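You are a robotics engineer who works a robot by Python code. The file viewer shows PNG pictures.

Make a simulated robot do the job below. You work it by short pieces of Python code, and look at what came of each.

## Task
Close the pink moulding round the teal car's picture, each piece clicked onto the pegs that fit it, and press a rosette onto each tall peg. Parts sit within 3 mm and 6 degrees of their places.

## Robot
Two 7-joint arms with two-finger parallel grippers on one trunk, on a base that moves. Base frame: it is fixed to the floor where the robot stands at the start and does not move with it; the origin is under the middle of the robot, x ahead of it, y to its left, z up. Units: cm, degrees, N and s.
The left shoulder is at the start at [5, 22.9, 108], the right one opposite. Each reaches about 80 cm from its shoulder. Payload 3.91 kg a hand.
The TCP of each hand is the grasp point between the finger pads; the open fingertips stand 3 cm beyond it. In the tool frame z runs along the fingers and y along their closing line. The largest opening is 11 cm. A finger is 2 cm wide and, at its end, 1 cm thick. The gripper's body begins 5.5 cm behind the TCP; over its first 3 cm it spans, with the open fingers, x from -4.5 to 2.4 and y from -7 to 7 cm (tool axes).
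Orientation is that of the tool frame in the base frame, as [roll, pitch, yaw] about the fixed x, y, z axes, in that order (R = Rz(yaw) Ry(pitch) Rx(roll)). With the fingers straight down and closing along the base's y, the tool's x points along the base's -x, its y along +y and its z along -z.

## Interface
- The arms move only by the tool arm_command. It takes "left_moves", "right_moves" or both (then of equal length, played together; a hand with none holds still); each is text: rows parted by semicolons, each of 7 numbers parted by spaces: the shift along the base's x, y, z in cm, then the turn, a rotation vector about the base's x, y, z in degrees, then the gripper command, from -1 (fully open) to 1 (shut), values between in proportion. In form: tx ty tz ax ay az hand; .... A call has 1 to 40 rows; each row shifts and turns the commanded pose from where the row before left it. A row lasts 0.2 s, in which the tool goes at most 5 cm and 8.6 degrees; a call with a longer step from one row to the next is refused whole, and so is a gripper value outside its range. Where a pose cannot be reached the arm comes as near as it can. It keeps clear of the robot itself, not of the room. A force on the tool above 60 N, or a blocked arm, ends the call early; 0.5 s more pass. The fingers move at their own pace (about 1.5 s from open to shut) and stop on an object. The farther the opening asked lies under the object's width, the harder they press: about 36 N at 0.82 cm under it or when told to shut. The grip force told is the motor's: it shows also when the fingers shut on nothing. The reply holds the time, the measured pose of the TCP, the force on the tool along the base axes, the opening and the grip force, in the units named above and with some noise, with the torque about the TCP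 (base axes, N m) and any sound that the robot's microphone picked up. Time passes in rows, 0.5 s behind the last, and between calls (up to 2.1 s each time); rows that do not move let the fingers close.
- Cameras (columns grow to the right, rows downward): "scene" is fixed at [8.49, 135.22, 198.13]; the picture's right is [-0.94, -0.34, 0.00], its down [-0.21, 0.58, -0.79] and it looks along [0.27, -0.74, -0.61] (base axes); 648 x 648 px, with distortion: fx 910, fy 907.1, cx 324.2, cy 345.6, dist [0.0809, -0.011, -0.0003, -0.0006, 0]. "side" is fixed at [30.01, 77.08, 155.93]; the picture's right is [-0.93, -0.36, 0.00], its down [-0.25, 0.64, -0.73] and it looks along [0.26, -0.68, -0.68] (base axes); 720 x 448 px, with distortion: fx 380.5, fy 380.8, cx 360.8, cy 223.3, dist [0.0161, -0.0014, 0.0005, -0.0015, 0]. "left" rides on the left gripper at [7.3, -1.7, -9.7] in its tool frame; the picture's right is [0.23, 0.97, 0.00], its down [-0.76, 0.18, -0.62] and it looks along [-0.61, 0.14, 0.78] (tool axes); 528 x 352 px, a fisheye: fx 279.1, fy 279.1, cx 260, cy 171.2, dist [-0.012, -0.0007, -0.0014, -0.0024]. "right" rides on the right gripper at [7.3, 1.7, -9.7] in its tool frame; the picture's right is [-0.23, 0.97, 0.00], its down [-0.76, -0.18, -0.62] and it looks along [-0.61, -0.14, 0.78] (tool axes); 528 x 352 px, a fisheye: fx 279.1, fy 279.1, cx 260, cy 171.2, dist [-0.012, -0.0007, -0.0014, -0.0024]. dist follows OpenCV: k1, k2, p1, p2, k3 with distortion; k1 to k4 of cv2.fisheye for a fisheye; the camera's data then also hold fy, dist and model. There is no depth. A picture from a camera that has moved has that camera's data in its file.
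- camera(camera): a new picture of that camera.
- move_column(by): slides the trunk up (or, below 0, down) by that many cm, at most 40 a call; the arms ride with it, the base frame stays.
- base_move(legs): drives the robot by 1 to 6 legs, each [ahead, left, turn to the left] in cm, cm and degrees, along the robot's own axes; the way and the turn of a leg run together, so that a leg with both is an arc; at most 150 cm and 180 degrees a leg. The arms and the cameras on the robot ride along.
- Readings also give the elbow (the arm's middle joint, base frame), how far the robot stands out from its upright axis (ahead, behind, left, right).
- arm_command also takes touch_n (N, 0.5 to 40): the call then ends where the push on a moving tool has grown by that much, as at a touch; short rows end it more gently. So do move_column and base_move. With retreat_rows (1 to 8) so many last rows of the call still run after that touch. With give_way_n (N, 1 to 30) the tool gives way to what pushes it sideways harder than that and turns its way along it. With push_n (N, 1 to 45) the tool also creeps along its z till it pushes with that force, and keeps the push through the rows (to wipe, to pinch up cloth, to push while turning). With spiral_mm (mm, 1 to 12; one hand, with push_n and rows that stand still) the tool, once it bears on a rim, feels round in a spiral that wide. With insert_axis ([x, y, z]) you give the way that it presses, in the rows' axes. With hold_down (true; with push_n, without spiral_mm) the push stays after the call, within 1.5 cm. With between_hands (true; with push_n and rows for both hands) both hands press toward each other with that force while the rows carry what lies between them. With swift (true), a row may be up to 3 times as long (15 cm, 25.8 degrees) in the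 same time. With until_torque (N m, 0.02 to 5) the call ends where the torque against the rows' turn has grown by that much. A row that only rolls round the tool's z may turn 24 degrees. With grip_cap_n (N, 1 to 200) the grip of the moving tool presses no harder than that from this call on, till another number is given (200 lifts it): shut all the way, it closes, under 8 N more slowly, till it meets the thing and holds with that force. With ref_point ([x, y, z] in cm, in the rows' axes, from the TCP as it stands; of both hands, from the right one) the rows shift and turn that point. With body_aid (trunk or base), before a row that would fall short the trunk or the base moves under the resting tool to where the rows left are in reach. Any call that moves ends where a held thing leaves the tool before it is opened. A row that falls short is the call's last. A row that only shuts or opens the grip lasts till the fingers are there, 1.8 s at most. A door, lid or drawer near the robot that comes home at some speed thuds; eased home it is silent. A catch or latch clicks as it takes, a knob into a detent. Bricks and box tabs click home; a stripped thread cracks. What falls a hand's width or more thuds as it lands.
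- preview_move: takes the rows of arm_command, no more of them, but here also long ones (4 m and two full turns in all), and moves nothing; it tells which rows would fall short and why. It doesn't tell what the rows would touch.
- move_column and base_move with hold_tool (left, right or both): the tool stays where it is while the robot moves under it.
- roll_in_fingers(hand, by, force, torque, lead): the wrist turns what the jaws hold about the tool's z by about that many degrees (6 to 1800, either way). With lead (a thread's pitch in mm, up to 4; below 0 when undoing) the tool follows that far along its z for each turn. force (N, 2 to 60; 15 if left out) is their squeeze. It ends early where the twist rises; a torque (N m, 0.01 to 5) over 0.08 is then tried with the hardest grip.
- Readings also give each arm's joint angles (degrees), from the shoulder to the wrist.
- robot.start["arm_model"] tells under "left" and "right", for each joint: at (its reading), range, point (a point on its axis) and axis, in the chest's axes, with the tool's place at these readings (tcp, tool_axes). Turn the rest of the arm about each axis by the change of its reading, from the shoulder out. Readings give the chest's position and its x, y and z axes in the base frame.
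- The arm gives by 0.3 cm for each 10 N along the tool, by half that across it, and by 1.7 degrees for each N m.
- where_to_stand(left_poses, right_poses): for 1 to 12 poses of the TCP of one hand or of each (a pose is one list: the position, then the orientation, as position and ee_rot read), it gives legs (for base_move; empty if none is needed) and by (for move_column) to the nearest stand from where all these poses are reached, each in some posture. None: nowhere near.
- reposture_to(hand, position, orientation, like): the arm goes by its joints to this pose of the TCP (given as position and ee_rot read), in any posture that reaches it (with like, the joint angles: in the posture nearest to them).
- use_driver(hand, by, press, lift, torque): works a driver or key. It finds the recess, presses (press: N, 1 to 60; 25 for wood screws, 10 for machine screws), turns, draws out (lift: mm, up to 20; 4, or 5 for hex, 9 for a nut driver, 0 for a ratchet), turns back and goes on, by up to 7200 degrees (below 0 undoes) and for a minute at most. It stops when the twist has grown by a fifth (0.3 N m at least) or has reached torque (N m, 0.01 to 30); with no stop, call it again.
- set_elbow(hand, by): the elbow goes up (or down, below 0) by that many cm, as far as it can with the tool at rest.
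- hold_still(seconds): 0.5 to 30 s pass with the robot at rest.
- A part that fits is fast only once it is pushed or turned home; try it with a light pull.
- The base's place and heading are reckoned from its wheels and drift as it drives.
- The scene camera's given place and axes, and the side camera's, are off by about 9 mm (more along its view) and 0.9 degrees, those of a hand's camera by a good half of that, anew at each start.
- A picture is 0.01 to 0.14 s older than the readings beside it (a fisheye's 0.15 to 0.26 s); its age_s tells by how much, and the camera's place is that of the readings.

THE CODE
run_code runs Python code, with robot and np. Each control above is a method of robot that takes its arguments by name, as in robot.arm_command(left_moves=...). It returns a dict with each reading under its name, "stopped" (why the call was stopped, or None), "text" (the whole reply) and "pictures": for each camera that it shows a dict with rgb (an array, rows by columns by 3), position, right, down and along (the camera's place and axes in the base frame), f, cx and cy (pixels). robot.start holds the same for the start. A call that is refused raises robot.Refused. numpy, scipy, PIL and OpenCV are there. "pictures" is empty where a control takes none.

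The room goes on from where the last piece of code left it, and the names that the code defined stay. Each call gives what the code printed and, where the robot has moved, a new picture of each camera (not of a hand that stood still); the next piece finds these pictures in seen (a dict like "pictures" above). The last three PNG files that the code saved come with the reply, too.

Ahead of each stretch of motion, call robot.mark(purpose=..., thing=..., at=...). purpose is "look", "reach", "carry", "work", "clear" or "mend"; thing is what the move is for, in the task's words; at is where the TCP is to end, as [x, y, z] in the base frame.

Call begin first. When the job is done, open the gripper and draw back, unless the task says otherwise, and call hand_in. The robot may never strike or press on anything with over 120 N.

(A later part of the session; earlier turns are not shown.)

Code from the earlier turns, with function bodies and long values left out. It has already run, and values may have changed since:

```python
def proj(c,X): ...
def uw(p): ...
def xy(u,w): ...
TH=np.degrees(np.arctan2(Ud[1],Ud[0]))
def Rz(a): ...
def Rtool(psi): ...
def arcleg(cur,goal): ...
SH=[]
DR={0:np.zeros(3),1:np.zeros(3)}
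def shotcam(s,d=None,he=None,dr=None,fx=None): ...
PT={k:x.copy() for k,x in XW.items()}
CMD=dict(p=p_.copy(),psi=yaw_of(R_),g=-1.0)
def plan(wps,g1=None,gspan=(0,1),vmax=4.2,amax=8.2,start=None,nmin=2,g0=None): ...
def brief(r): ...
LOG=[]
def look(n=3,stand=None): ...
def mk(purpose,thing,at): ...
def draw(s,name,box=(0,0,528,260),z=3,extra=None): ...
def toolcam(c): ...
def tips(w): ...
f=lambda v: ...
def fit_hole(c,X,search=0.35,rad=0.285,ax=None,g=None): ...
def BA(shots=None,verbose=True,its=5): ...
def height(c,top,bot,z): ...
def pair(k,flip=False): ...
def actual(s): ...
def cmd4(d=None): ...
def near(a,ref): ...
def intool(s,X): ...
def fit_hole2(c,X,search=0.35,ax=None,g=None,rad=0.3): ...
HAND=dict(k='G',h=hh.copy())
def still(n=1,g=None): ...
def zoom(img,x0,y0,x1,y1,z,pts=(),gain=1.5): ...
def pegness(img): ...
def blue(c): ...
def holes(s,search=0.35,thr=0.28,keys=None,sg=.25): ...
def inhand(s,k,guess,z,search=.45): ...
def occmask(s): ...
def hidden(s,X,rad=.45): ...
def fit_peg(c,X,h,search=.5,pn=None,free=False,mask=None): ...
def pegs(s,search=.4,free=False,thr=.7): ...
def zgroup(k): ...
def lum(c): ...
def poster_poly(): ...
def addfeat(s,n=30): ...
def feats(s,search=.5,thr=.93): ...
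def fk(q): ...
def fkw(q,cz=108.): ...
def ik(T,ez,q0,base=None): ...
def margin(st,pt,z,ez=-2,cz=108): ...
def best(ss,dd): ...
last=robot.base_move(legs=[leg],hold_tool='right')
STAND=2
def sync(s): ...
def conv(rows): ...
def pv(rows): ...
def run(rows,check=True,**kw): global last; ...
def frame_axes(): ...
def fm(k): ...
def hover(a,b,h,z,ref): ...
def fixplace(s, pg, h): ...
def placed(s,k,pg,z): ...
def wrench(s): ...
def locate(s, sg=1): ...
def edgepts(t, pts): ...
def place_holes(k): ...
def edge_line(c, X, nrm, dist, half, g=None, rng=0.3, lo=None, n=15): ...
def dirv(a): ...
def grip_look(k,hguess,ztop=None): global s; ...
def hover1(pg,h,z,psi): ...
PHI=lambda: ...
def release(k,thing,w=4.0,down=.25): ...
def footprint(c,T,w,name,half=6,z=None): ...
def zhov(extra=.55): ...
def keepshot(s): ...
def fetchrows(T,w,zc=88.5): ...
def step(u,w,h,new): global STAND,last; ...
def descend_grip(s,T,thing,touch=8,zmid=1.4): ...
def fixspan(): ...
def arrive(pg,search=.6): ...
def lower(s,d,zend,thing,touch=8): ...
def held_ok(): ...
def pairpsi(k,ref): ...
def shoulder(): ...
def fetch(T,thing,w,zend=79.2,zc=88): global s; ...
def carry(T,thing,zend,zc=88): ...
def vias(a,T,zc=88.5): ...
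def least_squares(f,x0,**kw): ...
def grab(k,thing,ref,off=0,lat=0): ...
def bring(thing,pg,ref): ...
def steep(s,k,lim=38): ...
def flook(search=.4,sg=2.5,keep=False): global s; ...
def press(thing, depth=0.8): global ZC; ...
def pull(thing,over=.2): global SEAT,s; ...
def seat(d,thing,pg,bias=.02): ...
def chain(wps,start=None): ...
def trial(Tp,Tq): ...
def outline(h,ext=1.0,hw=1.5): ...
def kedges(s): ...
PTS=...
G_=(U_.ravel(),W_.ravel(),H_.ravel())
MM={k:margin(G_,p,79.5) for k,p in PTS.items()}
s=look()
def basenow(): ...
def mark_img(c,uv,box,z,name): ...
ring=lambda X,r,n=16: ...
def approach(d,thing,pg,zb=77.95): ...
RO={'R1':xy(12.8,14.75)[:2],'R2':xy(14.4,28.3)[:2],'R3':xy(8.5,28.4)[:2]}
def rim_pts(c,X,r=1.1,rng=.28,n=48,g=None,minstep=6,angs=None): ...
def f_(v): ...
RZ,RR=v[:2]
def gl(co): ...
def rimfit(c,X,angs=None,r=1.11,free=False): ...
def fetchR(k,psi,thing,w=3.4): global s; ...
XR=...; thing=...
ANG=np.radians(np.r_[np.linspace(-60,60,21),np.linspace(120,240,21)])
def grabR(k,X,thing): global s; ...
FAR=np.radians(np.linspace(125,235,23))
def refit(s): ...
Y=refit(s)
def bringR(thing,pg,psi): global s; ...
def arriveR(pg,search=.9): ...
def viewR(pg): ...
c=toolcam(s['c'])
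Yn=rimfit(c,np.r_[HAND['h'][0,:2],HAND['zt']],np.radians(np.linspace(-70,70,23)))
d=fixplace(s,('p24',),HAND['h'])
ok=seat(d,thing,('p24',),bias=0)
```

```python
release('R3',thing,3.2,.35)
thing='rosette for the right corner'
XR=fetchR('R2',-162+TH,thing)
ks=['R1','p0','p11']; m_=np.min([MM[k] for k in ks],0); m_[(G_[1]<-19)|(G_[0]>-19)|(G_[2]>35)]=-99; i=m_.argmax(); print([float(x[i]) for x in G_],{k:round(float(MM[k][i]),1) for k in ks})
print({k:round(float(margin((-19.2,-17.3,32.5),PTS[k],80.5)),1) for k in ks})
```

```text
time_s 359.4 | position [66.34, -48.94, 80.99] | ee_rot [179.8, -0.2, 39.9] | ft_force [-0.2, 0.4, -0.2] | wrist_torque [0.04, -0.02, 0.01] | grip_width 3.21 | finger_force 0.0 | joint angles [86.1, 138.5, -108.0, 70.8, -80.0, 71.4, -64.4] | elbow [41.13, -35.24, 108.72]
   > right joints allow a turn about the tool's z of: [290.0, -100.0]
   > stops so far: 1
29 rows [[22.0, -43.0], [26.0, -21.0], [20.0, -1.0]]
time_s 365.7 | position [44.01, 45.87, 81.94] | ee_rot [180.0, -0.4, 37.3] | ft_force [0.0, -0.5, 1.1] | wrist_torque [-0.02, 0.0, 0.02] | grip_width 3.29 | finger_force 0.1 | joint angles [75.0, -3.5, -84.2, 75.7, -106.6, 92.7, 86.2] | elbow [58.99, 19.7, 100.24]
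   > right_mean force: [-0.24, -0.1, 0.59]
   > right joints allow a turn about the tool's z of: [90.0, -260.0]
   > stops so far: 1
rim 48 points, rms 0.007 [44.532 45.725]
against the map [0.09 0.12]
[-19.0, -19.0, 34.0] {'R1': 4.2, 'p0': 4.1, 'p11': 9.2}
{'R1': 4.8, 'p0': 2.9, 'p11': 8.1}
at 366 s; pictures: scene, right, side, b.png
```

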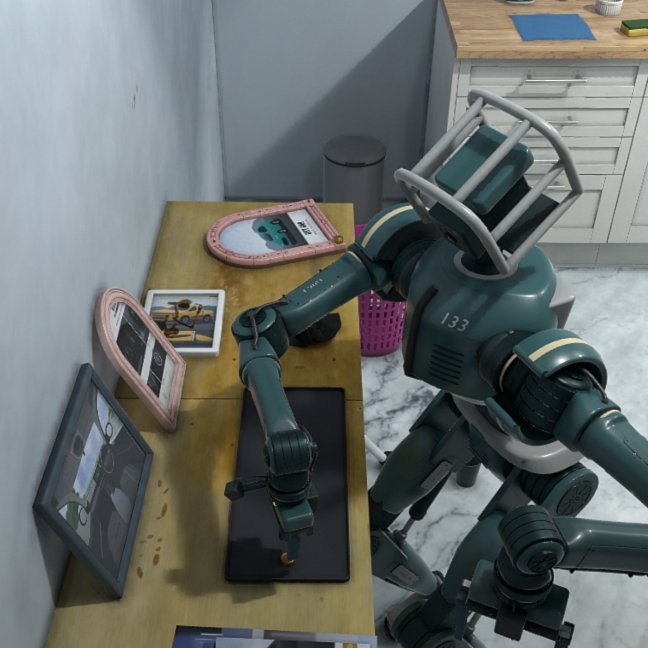

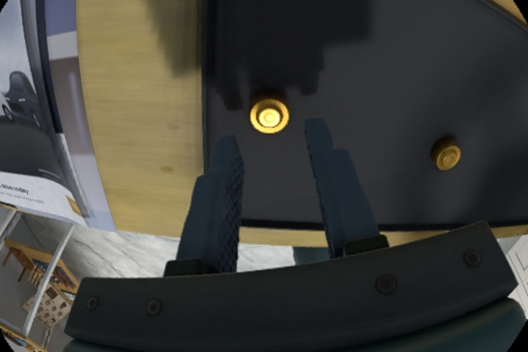

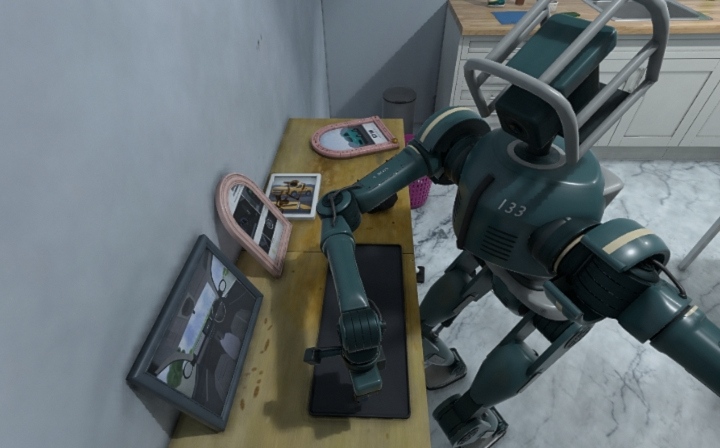

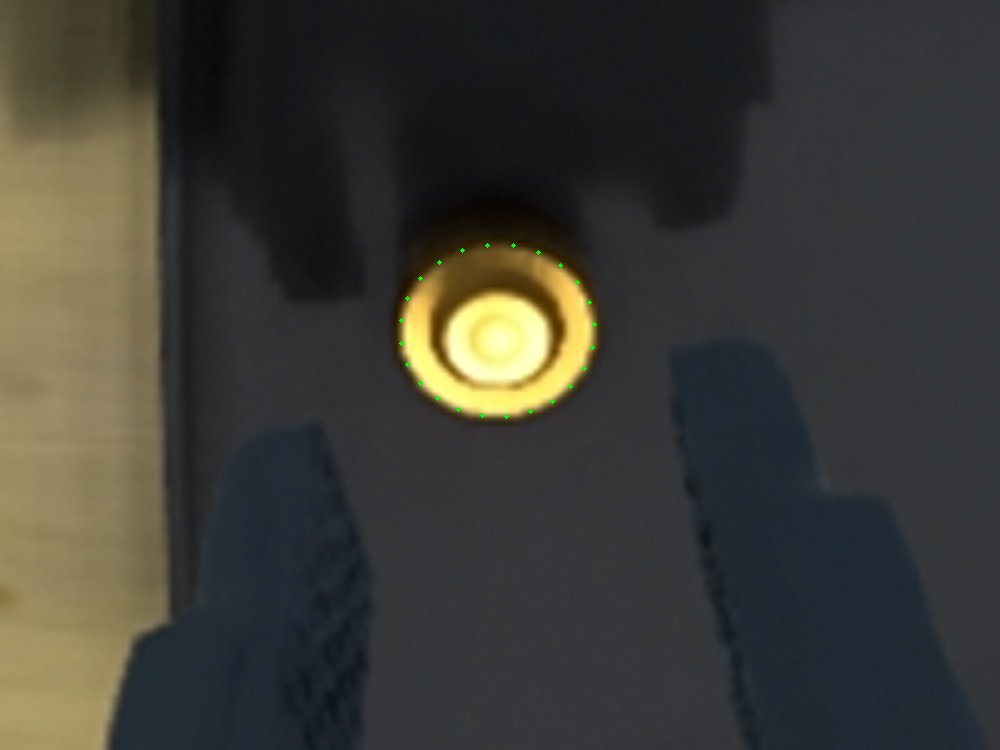

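```python
grabR('R2',XR,thing); Y=refit(s); HAND['h'][0,:2]=Y[0]-.02,-.005
assert 2.15<last['right_grip_width']<2.45
T=hover1('p0',HAND['h'],78.5+.7+HAND['h'][0,2],PHI()-180); mk('carry',thing,np.r_[T[:2],80.9])
a=cmd4(); run(plan([a+[0,0,3.5,0],np.r_[xy(21,6)[:2],88,a[3]]]))
b=basenow(); dr=DR[STAND]; g=Rz(-dr[2])[:2,:2]@(xy(-19.3,-18)[:2]-dr[:2]); leg=arcleg(b,[*g,33+TH-dr[2]]); print(np.round(b,2),np.round(leg,2))
last=robot.base_move(legs=[leg]); brief(last); print(last['robot x, y, heading'],uw(np.array(last['chest position'])))
DR[5]=dr.copy(); STAND=5; LOG.append((dict(CMD),{k:v for k,v in last.items() if k!='pictures'},{})); LSTEP=len(LOG)-1
s=look(); SH.pop(); sync(s); print(np.round(uw(cmd4()),1),cmd4())
```

```text
time_s 367.9 | position [44.32, 46.08, 78.9] | ee_rot [-179.9, -0.4, 37.4] | ft_force [0.2, 1.1, 0.4] | wrist_torque [0.0, -0.01, 0.01] | grip_width 2.22 | finger_force 35.9 | joint angles [72.5, -3.9, -86.3, 73.1, -108.5, 89.5, 84.6] | elbow [58.62, 19.4, 98.63]
   > right_mean force: [-0.15, 0.15, 0.23]
   > right joints allow a turn about the tool's z of: [90.0, -250.0]
   > stops so far: 1
rim 42 points, rms 0.047 [-0.135 -0.009]
rim 42 points, rms 0.029 [-0.138 -0.009  1.107]
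[[-0.13504742 -0.00864398  3.31331881]] 2.22
rim 23 points, rms 0.012 [-0.136 -0.007]
time_s 370.3 | position [57.77, 27.08, 87.91] | ee_rot [180.0, 0.0, 37.4] | ft_force [-0.7, -0.1, 0.6] | wrist_torque [-0.01, -0.02, 0.04] | grip_width 2.2 | finger_force 36.5 | joint angles [76.2, 39.4, -76.0, 116.3, -97.4, 99.3, 83.1] | elbow [71.13, 0.44, 102.17]
   > right joints allow a turn about the tool's z of: [90.0, -250.0]
   > stops so far: 1
[21.04  8.14 45.48] [ -8.52 -16.5    7.07]
time_s 372.5 | position [61.93, 14.24, 87.91] | ee_rot [179.9, 0.0, 44.4] | ft_force [-0.3, 0.4, 0.4] | wrist_torque [0.0, -0.01, 0.01] | grip_width 2.2 | finger_force 36.0 | joint angles [76.2, 39.4, -76.0, 116.3, -97.4, 99.3, 83.1] | elbow [78.33, -10.5, 101.95]
   > stops so far: 1
[27.91, -8.71, 52.7] [-18.95157125 -17.53363603]
[20.7 -7.4] [  61.9488044    13.76277491   87.98823908 -135.98838082]
at 372 s; pictures: scene, right, left, side, b.png
```

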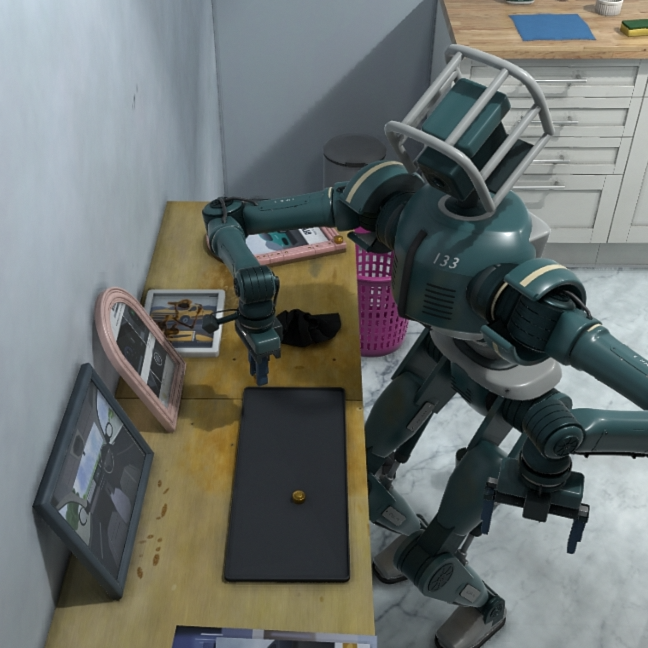

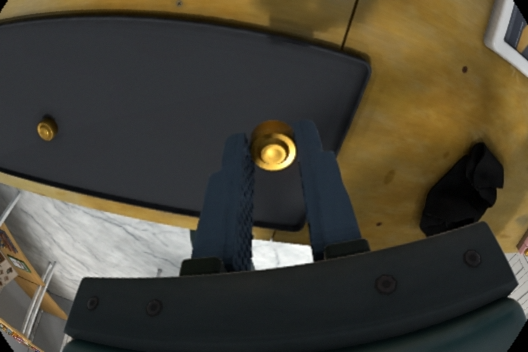

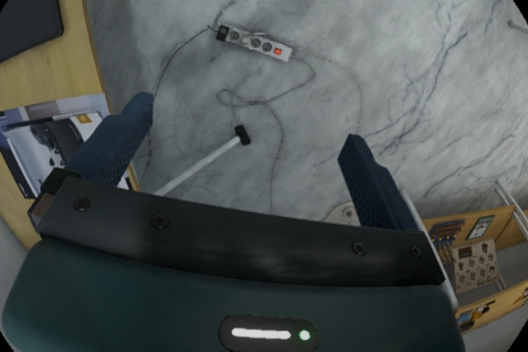

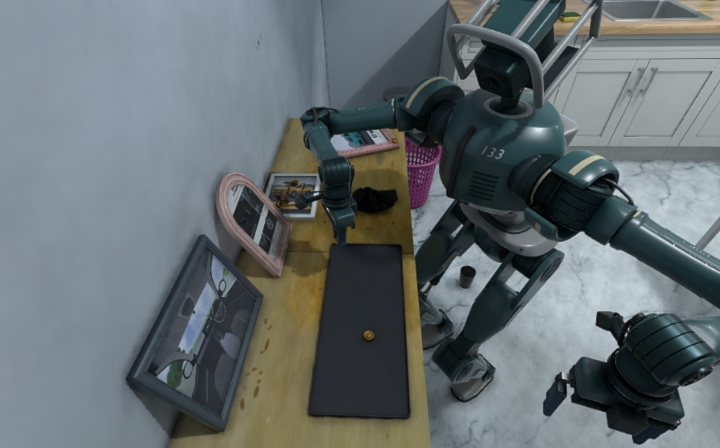

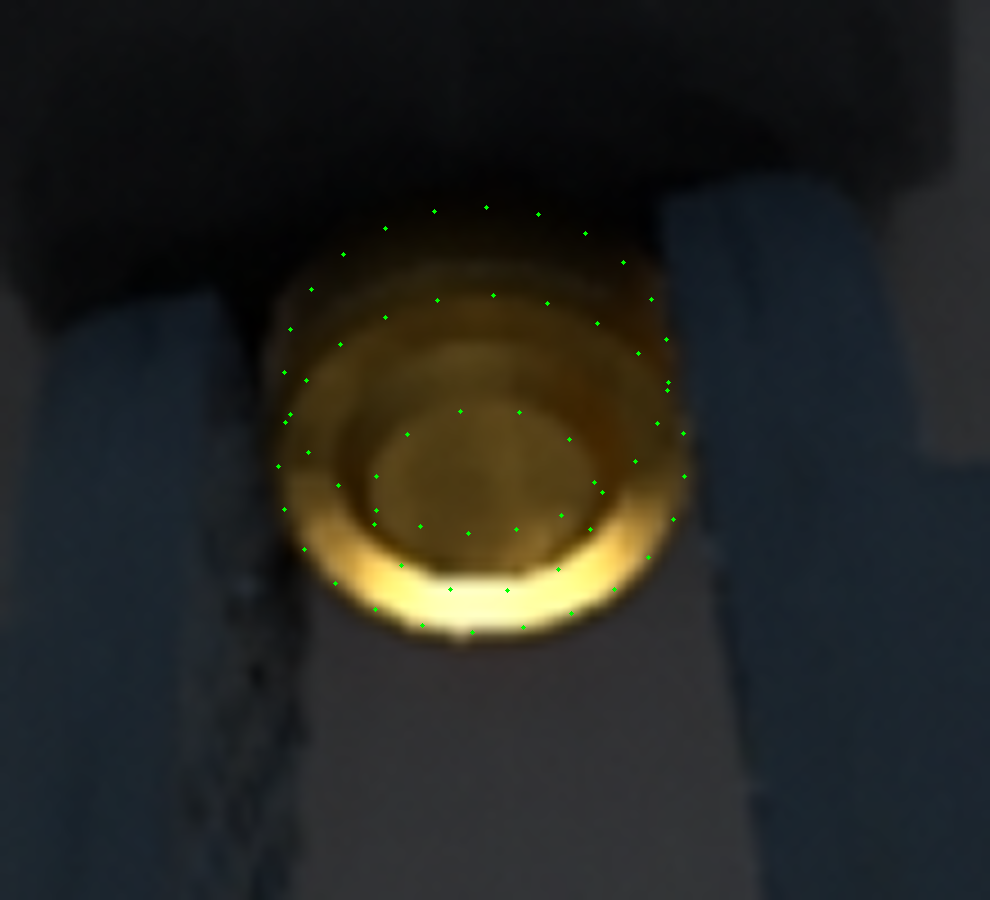

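```python
c=toolcam(s['c']); A_=np.radians(np.r_[np.linspace(-75,75,25),np.linspace(105,255,25)])
Y=rimfit(c,np.r_[HAND['h'][0,:2],HAND['zt']],A_); rimfit(c,Y,A_,free=True); rimfit(c,Y,np.radians(np.linspace(-70,70,23))); rimfit(c,Y,FAR)
c3=toolcam(SH[64]['c']); rimfit(c3,[0,0,2.193],np.radians(np.linspace(-100,100,31)),free=True); rimfit(c,Y,np.radians(np.linspace(-100,100,31)),free=True)
HAND['h'][0,:2]=Y[0],-.005
T=hover1('p0',HAND['h'],78.5+.7+HAND['h'][0,2],PHI()-180); a=cmd4(); v_=[p for p in vias(a,T,88) if uw(p)[1]<uw(a)[1]-12]; print(np.round(uw(np.array(v_)),1))
mk('carry',thing,np.r_[T[:2],80.9]); run(plan(v_+[T+[0,0,2,0],T])+still(2))
s=look(); SH.pop(); c=shotcam(s); mark_img(s['c'],proj(c,np.vstack([ring(PT[k],.325) for k in('hB0','hB1','hE0','hE1','hJ1')])),(0,0,528,260),3,'a.png')
```

```text
rim 45 points, rms 0.013 [-0.147 -0.017]
rim 45 points, rms 0.013 [-0.15  -0.017  1.102]
rim 18 points, rms 0.013 [-0.156 -0.028]
rim 23 points, rms 0.005 [-0.143 -0.007]
rim 31 points, rms 0.011 [-0.024 -0.012  1.112]
rim 26 points, rms 0.026 [-0.125 -0.017  1.086]
[[ 26.  -36.9]
 [ 22.  -58.9]]
time_s 377.7 | position [80.22, -65.0, 82.32] | ee_rot [179.8, -0.2, 39.9] | ft_force [-0.5, 0.2, -0.7] | wrist_torque [-0.03, 0.01, -0.02] | grip_width 2.2 | finger_force 36.0 | joint angles [86.7, 134.5, -106.7, 55.8, -77.0, 75.4, -68.3] | elbow [55.21, -49.62, 108.32]
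   > right_mean force: [0.33, -0.32, -0.17]
   > right joints allow a turn about the tool's z of: [250.0, -100.0]
   > stops so far: 1
at 378 s; pictures: scene, right, side, a.png
```

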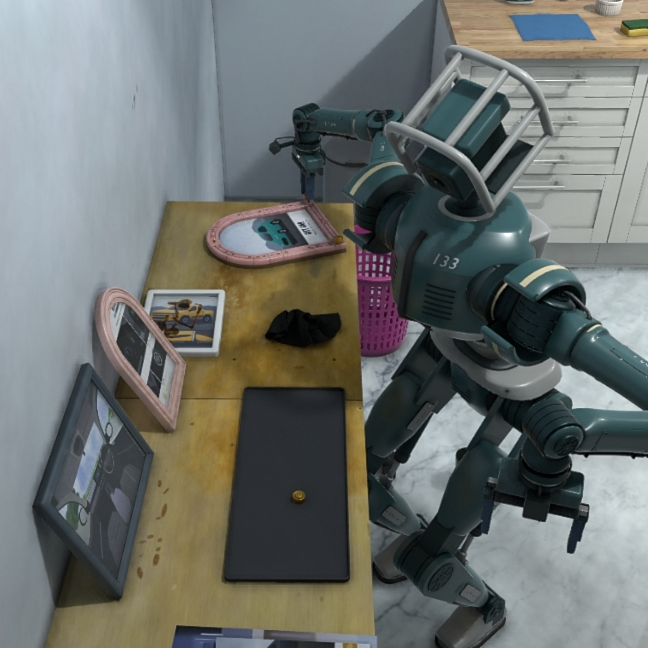

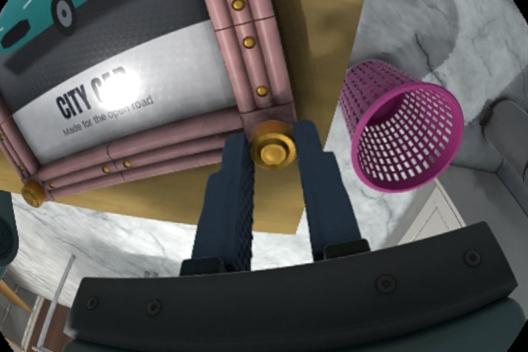

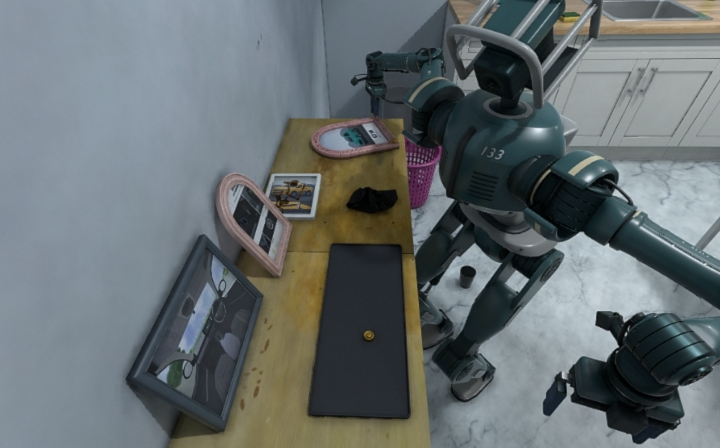

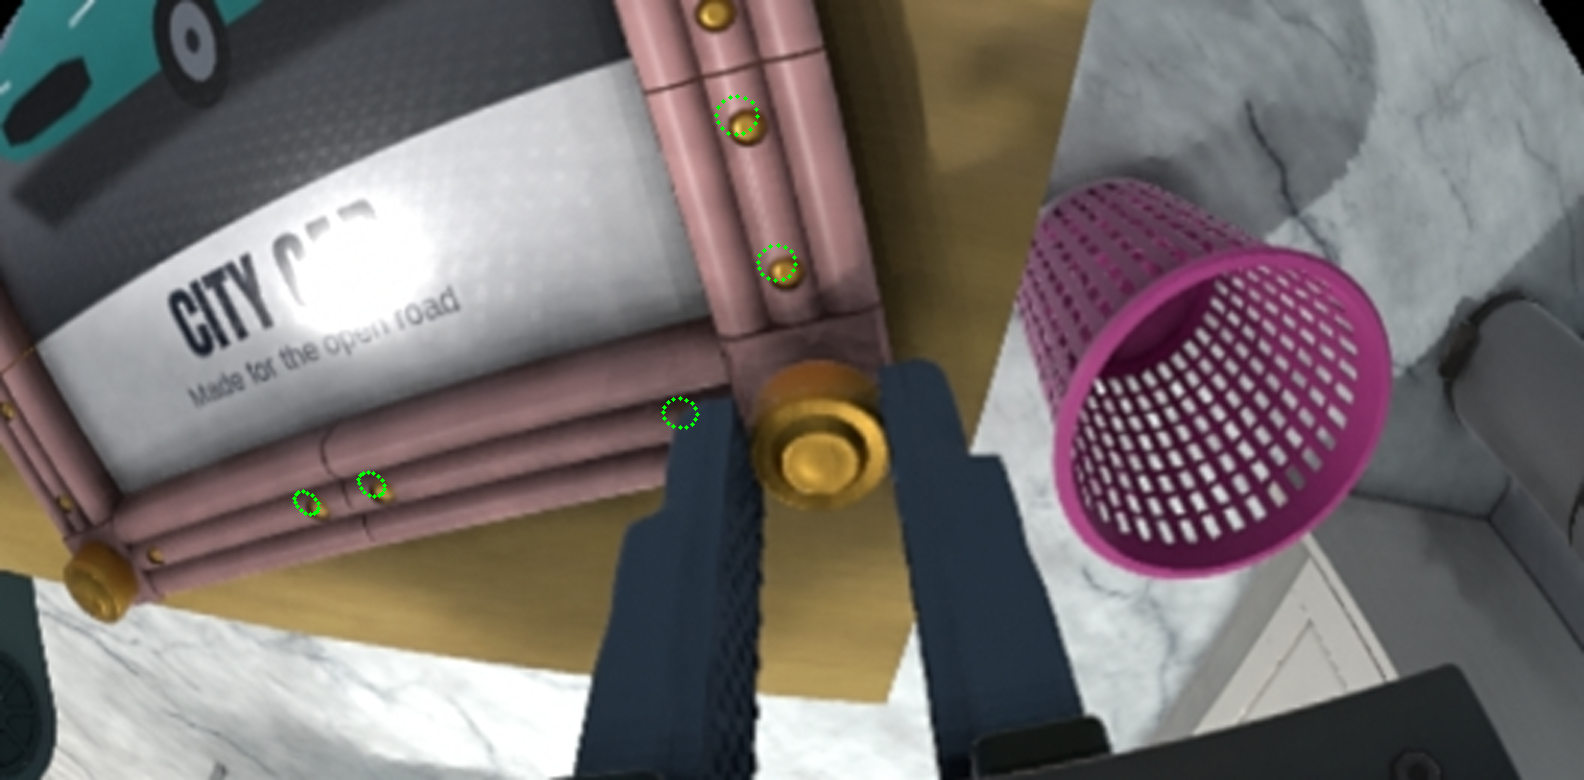

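```python
flook(.5); print(holes(s,.2,keys=['hE0','hJ1','hJ0'],sg=.5,thr=.35)); locate(s,3)
keepshot(s); BA(its=3); draw(s,'a.png')
d=fixplace(s,('p0',),HAND['h']); print('fix',np.round(d,3),'in tool',np.round(np.r_[d[:2],0]@Rtool(actual(s)[3]),3),actual(s)); viewR('p0')
```

```text
located with 5 points, rms 0.14 d [ 0.11  0.26  0.06 -0.02 -0.09 -0.26]
located with 5 points, rms 0.13 d [ 0.11  0.25  0.06 -0.02 -0.1  -0.26]
3 poster points [] {'hB0': (0.54, [-0.0, 0.0]), 'hB1': (0.51, [0.01, -0.0])}
{'hE0': (0.39, [-0.02, -0.0]), 'hJ1': (0.44, [0.06, -0.02]), 'hJ0': (0.46, [0.1, 0.04])}
located with 8 points, rms 0.41 d [ 0.12  0.26  0.08 -0.08 -0.04 -0.23]
FR [ 72.928 -57.409   0.242]
cost 664.2 nobs 1770 right HE [ 0.18 -0.44  0.83  0.35  0.26  0.51] +- [0.02 0.02 0.08 0.03 0.03 0.05]
DR {0: [0.25, 0.19, -0.71], 1: [0.0, 0.0, 0.0], 2: [-0.03, 0.06, -0.27], 101: [-0.04, -0.11, -0.21], 3: [-0.06, -0.07, -0.12], 102: [-0.11, -0.06, -0.12], 103: [-0.04, -0.16, -0.05], 104: [-0.16, 0.06, -0.1], 105: [0.05, 0.14, -0.18], 106: [-0.24, -0.2, 0.05], 107: [0.01, 0.15, -0.22], 108: [-0.1, -0.2, 0.04], 109: [-0.04, 0.04, -0.05], 110: [-0.03, 0.02, -0.08], 111: [0.1, 0.15, -0.24], 4: [-0.15, -0.14, -0.3], 112: [-0.02, -0.03, -0.25], 113: [0.18, 0.44, -0.61], 114: [-0.05, -0.04, -0.33], 115: [-0.14, -0.02, -0.21], 5: [-0.0, -0.0, -0.0], 116: [0.22, 0.38, -0.5]} Z {'hole': (76.86, 0.08), 'peg': (76.96, 0.08), 'post': (76.73, 0.08), 'tall': (77.36, 0.09), 'block': (76.93, 0.08), 'fhole': (77.7, 0.09), 'fblock': (77.68, 5.0)}
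64 right 2 rms 0.01 d [-0. -0.  0. -0.  0. -0.] []
65 right 8 rms 0.14 d [ 0.    0.    0.05  0.   -0.01 -0.01] []
fix [-0.198 -0.103  0.     0.   ] in tool [-0.218 -0.046  0.   ] [  79.91834777  -65.30063488   82.48347669 -140.51732773]
at 378 s; pictures: a.png, b.png
```

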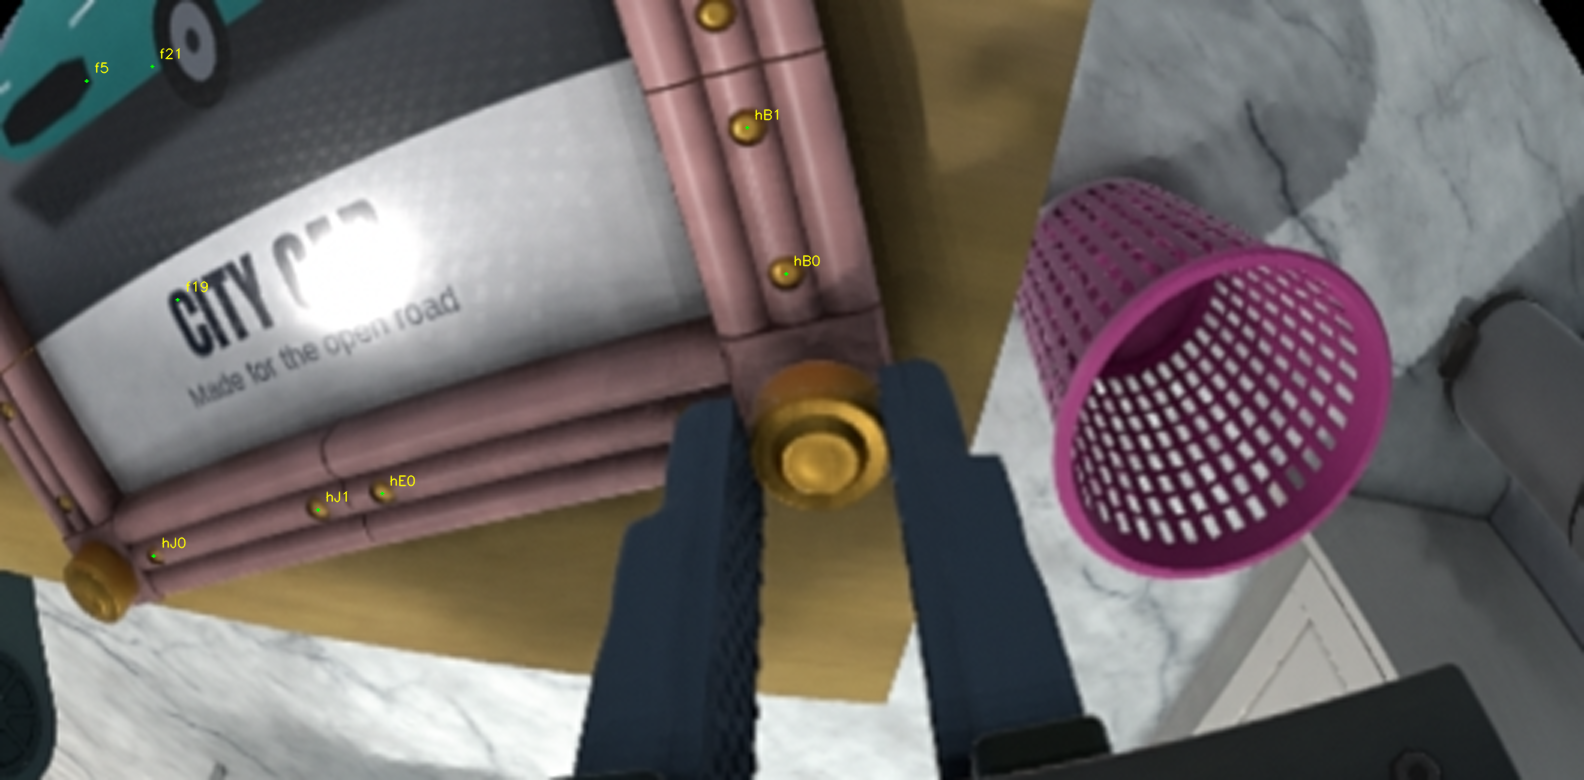

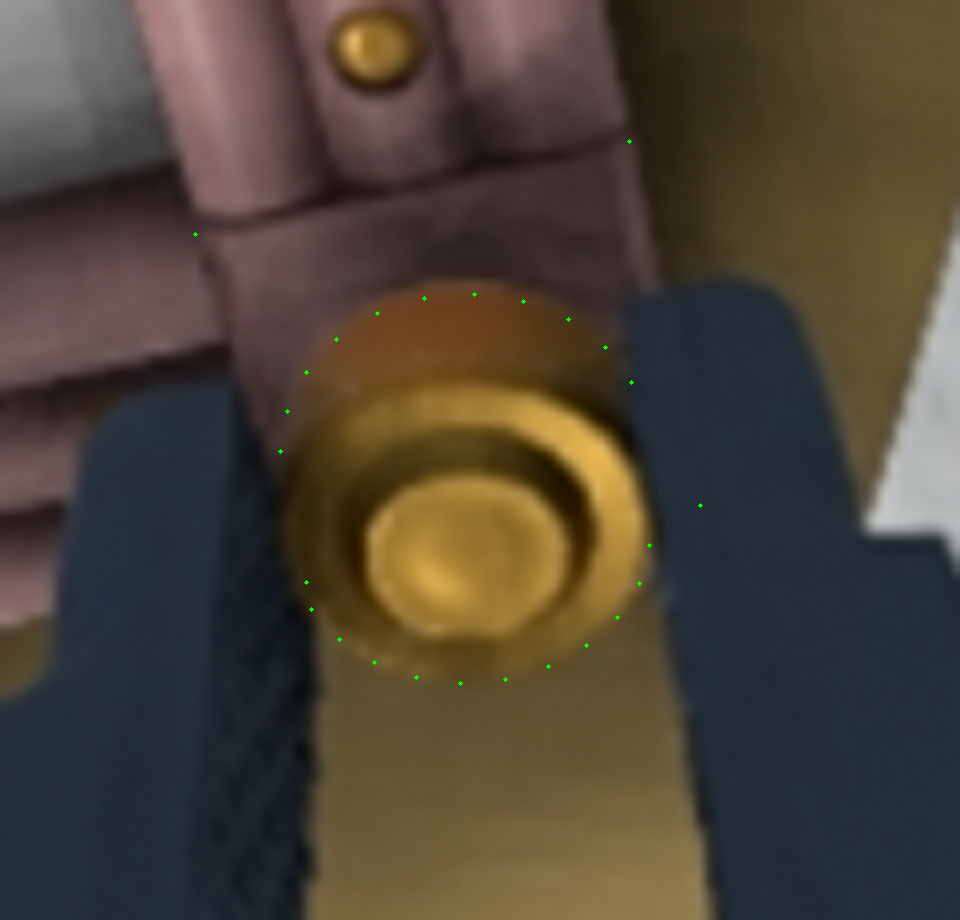

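```python
HAND['zt']=2.33; HAND['h'][0]=[-.13,-.01,2.33+.96+.05]
d=fixplace(s,('p0',),HAND['h']); print(d)
ok=seat(d,thing,('p0',),bias=0); print(ok)
```

```text
[-0.20757282 -0.1173363   0.          0.        ]
time_s 379.5 | position [79.91, -65.09, 81.07] | ee_rot [179.7, -0.1, 39.9] | ft_force [0.0, -1.1, 2.6] | wrist_torque [-0.03, 0.01, -0.01] | grip_width 2.2 | finger_force 36.3 | joint angles [88.2, 134.3, -108.7, 55.1, -77.2, 74.2, -68.7] | elbow [55.42, -49.3, 108.04]
   > right joints allow a turn about the tool's z of: [250.0, -100.0]
   > stops so far: 1
located with 5 points, rms 0.09 d [-0.23 -0.36  0.11 -0.07 -0.03 -0.45]
located with 5 points, rms 0.08 d [-0.23 -0.37  0.11 -0.06 -0.06 -0.44]
3 poster points [] {'hB0': (0.53, [-0.0, 0.0]), 'hB1': (0.54, [0.01, 0.0])}
lowered to 81.27 (wanted 81.14) fix [-0.043 -0.027  0.     0.   ]
time_s 380.8 | position [79.91, -65.03, 81.06] | ee_rot [179.4, 0.0, 40.0] | ft_force [-1.0, -3.5, 20.3] | wrist_torque [-0.04, 0.05, 0.03] | grip_width 2.2 | finger_force 35.4 | joint angles [88.6, 134.2, -109.2, 54.9, -77.3, 73.7, -68.7] | elbow [55.34, -49.3, 107.38]
   > right_mean force: [-1.48, -2.94, 20.36]
   > right joints allow a turn about the tool's z of: [250.0, -100.0]
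   > heard: snap
   > stops so far: 1
located with 4 points, rms 0.08 d [-0.3  -0.4  -0.02 -0.2  -0.07 -0.41]
located with 4 points, rms 0.07 d [-0.32 -0.41 -0.05 -0.12 -0.09 -0.45]
2 poster points [] {'hB0': (0.52, [0.01, -0.0]), 'hB1': (0.51, [0.01, 0.01])}
F tool [ -3.    2.3 -20.3] contact at x,y [ 0.13 -0.35]
top of the piece at 77.86
time_s 382.1 | position [79.93, -65.05, 81.06] | ee_rot [179.7, -0.1, 39.9] | ft_force [-1.4, -2.5, -3.3] | wrist_torque [-0.16, -0.07, 0.03] | grip_width 2.2 | finger_force 36.4 | joint angles [88.0, 134.5, -108.9, 55.6, -77.1, 73.7, -68.4] | elbow [55.36, -49.41, 107.92]
   > right_mean force: [-1.05, -2.92, -4.57]
   > right joints allow a turn about the tool's z of: [250.0, -100.0]
   > stops so far: 1
located with 4 points, rms 0.07 d [-0.31 -0.41 -0.04 -0.2  -0.07 -0.38]
located with 4 points, rms 0.06 d [-0.33 -0.42 -0.07 -0.1  -0.09 -0.42]
2 poster points [] {'hB0': (0.49, [0.0, -0.0]), 'hB1': (0.51, [0.01, 0.01])}
hand rose -0.00 by the readings, -0.02 against the board
pull -4.57
True
at 382 s; pictures: scene, right, side, b.png
```

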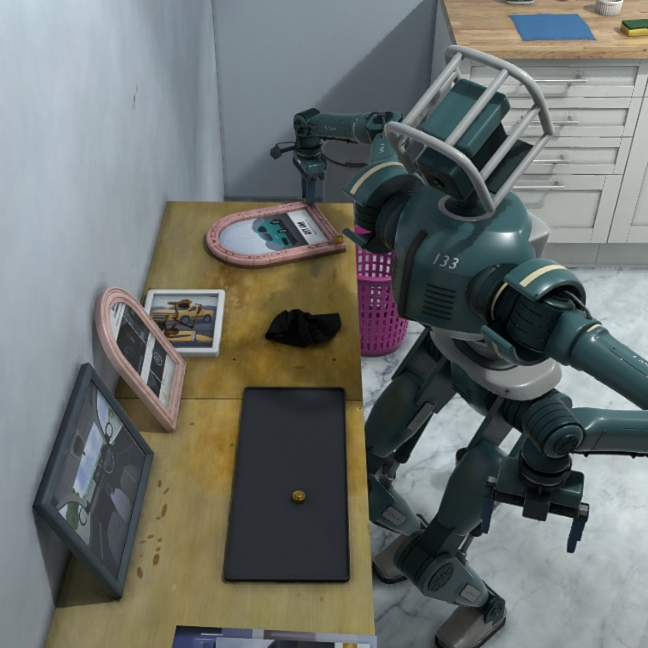

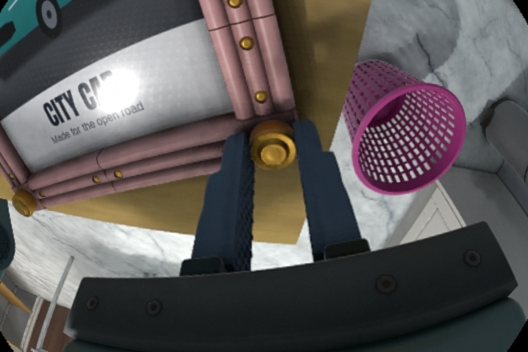

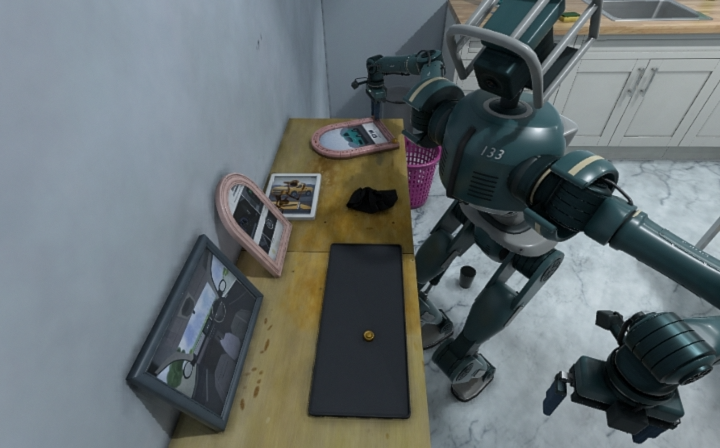

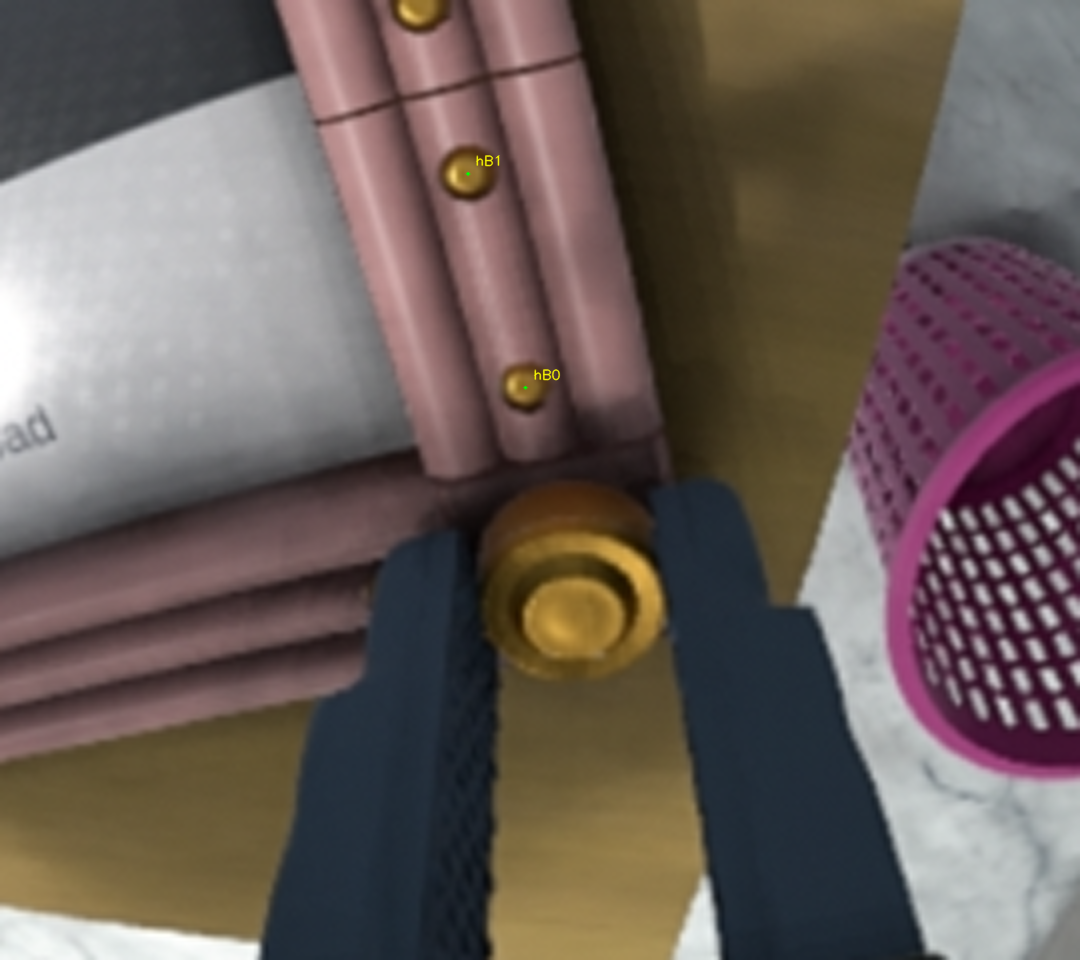

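```python
DR[5]=DR[116].copy()
Tp=np.r_[RO['R1'],82.,-115+TH]; Tq=hover1('p11',np.array([[0,0,3.24]]),82.4,PHI()-90); t=trial(Tp,Tq); print(t)
if t=='every row is in reach':
    release('R2',thing,3.2,.22)
    thing='rosette for the keystone'
    XR=fetchR('R1',-115+TH,thing,3.5)
```

```text
every row is in reach
time_s 382.8 | position [80.02, -65.0, 81.13] | ee_rot [180.0, -0.3, 39.9] | ft_force [0.6, 0.1, -0.2] | wrist_torque [0.01, 0.05, 0.03] | grip_width 3.17 | finger_force 0.0 | joint angles [88.2, 134.1, -108.9, 55.0, -76.8, 74.2, -68.8] | elbow [55.45, -49.12, 107.6]
   > right joints allow a turn about the tool's z of: [250.0, -100.0]
   > stops so far: 1
30 rows [[22.0, -59.0], [26.0, -37.0], [20.0, -17.0]]
time_s 389.3 | position [46.85, 32.19, 81.91] | ee_rot [179.7, -0.2, 84.4] | ft_force [0.7, -0.2, -0.9] | wrist_torque [0.01, 0.01, -0.05] | grip_width 3.52 | finger_force 0.1 | joint angles [75.5, -4.5, -84.2, 72.1, -106.2, 92.1, 43.7] | elbow [63.67, 7.38, 100.39]
   > right_mean force: [-0.28, -0.22, -0.07]
   > right joints allow a turn about the tool's z of: [130.0, -210.0]
   > stops so far: 1
rim 48 points, rms 0.018 [47.929 32.516]
against the map [0.56 0.32]
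at 389 s; pictures: scene, right, side, b.png
```

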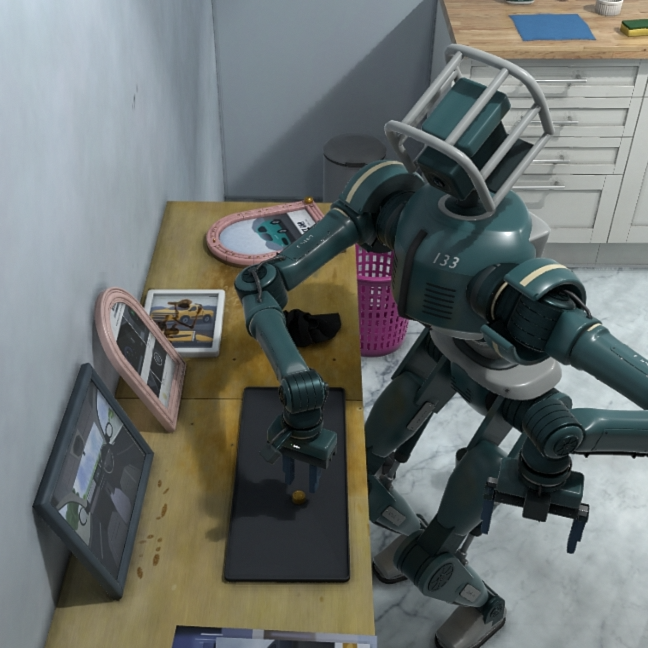

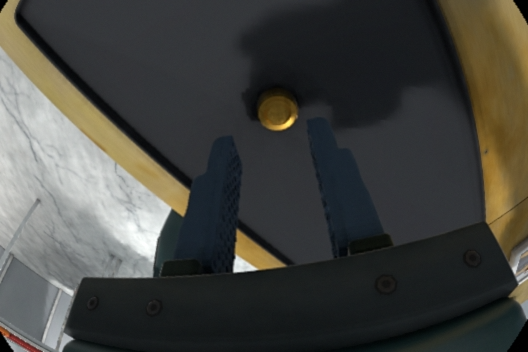

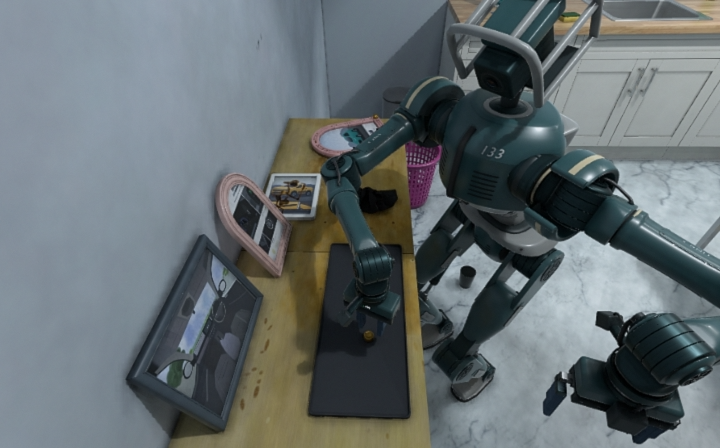

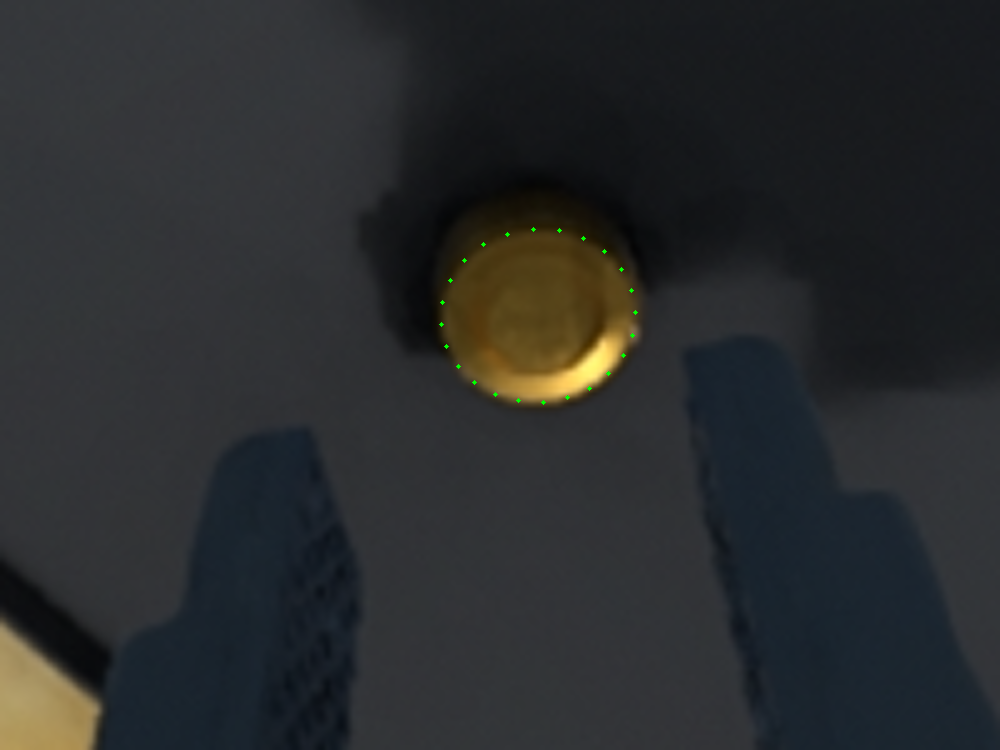

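```python
grabR('R1',XR,thing); Y=refit(s); HAND['h'][0,:2]=Y[0]-.01,-.008
assert 2.15<last['right_grip_width']<2.45
T=hover1('p11',HAND['h'],78.5+.7+HAND['h'][0,2],PHI()-90); carry(T,thing,80.95)
flook(.6); keepshot(s); dr5=DR[5].copy(); BA(verbose=False); feats(s,.125,.9); BA(its=3); DR[5]=DR[s['stand']].copy(); draw(s,'a.png')
d=fixplace(s,('p11',),HAND['h']); print('fix',np.round(d,3),'in tool',np.round(np.r_[d[:2],0]@Rtool(actual(s)[3]),3),actual(s)); viewR('p11')
c=toolcam(s['c']); Y=np.r_[HAND['h'][0,:2],HAND['zt']]; rimfit(c,Y,np.radians(np.linspace(-70,70,23))); rimfit(c,Y,A_,free=True); rimfit(c,Y,FAR)
```

```text
time_s 391.9 | position [47.24, 32.62, 78.71] | ee_rot [179.8, 0.0, 85.0] | ft_force [-1.3, -0.3, 0.3] | wrist_torque [-0.04, -0.01, 0.0] | grip_width 2.22 | finger_force 35.7 | joint angles [73.0, -4.9, -86.3, 68.9, -107.9, 88.7, 41.0] | elbow [63.19, 7.26, 99.0]
   > right_mean force: [0.11, -0.08, -0.01]
   > right joints allow a turn about the tool's z of: [150.0, -210.0]
   > stops so far: 1
rim 42 points, rms 0.055 [-0.007 -0.032]
rim 42 points, rms 0.055 [-0.012 -0.025  1.098]
[[-0.00700532 -0.03220673  3.13467278]] 2.22
rim 23 points, rms 0.018 [ 0.004 -0.03 ]
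25 rows [[22.0, -17.0], [27.0, -37.0], [32.0, -59.0]]
time_s 397.4 | position [95.43, -38.55, 82.24] | ee_rot [-179.9, 0.2, 129.6] | ft_force [-0.1, 0.4, -0.7] | wrist_torque [-0.01, 0.04, 0.03] | grip_width 2.2 | finger_force 36.5 | joint angles [72.5, 111.1, -94.1, 75.7, -78.7, 71.8, -114.4] | elbow [67.04, -44.15, 110.23]
   > right_mean force: [-0.08, -0.36, 0.05]
   > right joints allow a turn about the tool's z of: [290.0, -50.0]
   > stops so far: 1
located with 25 points, rms 0.26 d [ 0.05 -0.08  0.02  0.04 -0.15  0.01]
located with 25 points, rms 0.27 d [ 0.05 -0.08  0.02  0.04 -0.16  0.01]
22 poster points [] {'hI0': (0.51, [-0.02, 0.04]), 'hI1': (0.53, [0.02, -0.03]), 'hO0': (0.5, [0.01, 0.01])}
FR [ 72.929 -57.409   0.245]
cost 671.0 nobs 1820 right HE [ 0.18 -0.44  0.83  0.35  0.26  0.51] +- [0.02 0.02 0.08 0.02 0.03 0.05]
DR {0: [0.24, 0.19, -0.71], 1: [0.0, 0.0, 0.0], 2: [-0.03, 0.06, -0.27], 101: [-0.04, -0.12, -0.21], 3: [-0.06, -0.07, -0.11], 102: [-0.11, -0.07, -0.11], 103: [-0.05, -0.16, -0.04], 104: [-0.16, 0.06, -0.1], 105: [0.04, 0.13, -0.18], 106: [-0.24, -0.21, 0.06], 107: [0.01, 0.15, -0.22], 108: [-0.1, -0.22, 0.05], 109: [-0.05, 0.03, -0.04], 110: [-0.03, 0.01, -0.08], 111: [0.09, 0.14, -0.23], 4: [-0.15, -0.14, -0.3], 112: [-0.02, -0.03, -0.25], 113: [0.17, 0.44, -0.61], 114: [-0.01, 0.02, -0.38], 115: [-0.14, -0.03, -0.21], 5: [0.0, 0.0, -0.0], 116: [0.22, 0.38, -0.5], 117: [0.27, 0.29, -0.49]} Z {'hole': (76.86, 0.08), 'peg': (76.97, 0.08), 'post': (76.73, 0.08), 'tall': (77.36, 0.09), 'block': (76.93, 0.08), 'fhole': (77.7, 0.08), 'fblock': (77.68, 5.0)}
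65 right 8 rms 0.14 d [ 0.    0.    0.05  0.   -0.01 -0.01] []
66 right 25 rms 0.13 d [ 0.    0.   -0.01  0.   -0.04 -0.01] []
fix [-0.149  0.161  0.     0.   ] in tool [ 0.219 -0.014  0.   ] [ 95.40890717 -39.04779196  82.36863654 -50.9129646 ]
rim 19 points, rms 0.009 [ 0.014 -0.003]
rim 38 points, rms 0.051 [ 0.028 -0.013  1.1  ]
rim 23 points, rms 0.091 [0.189 0.297]
at 397 s; pictures: scene, right, side, a.png, b.png
```

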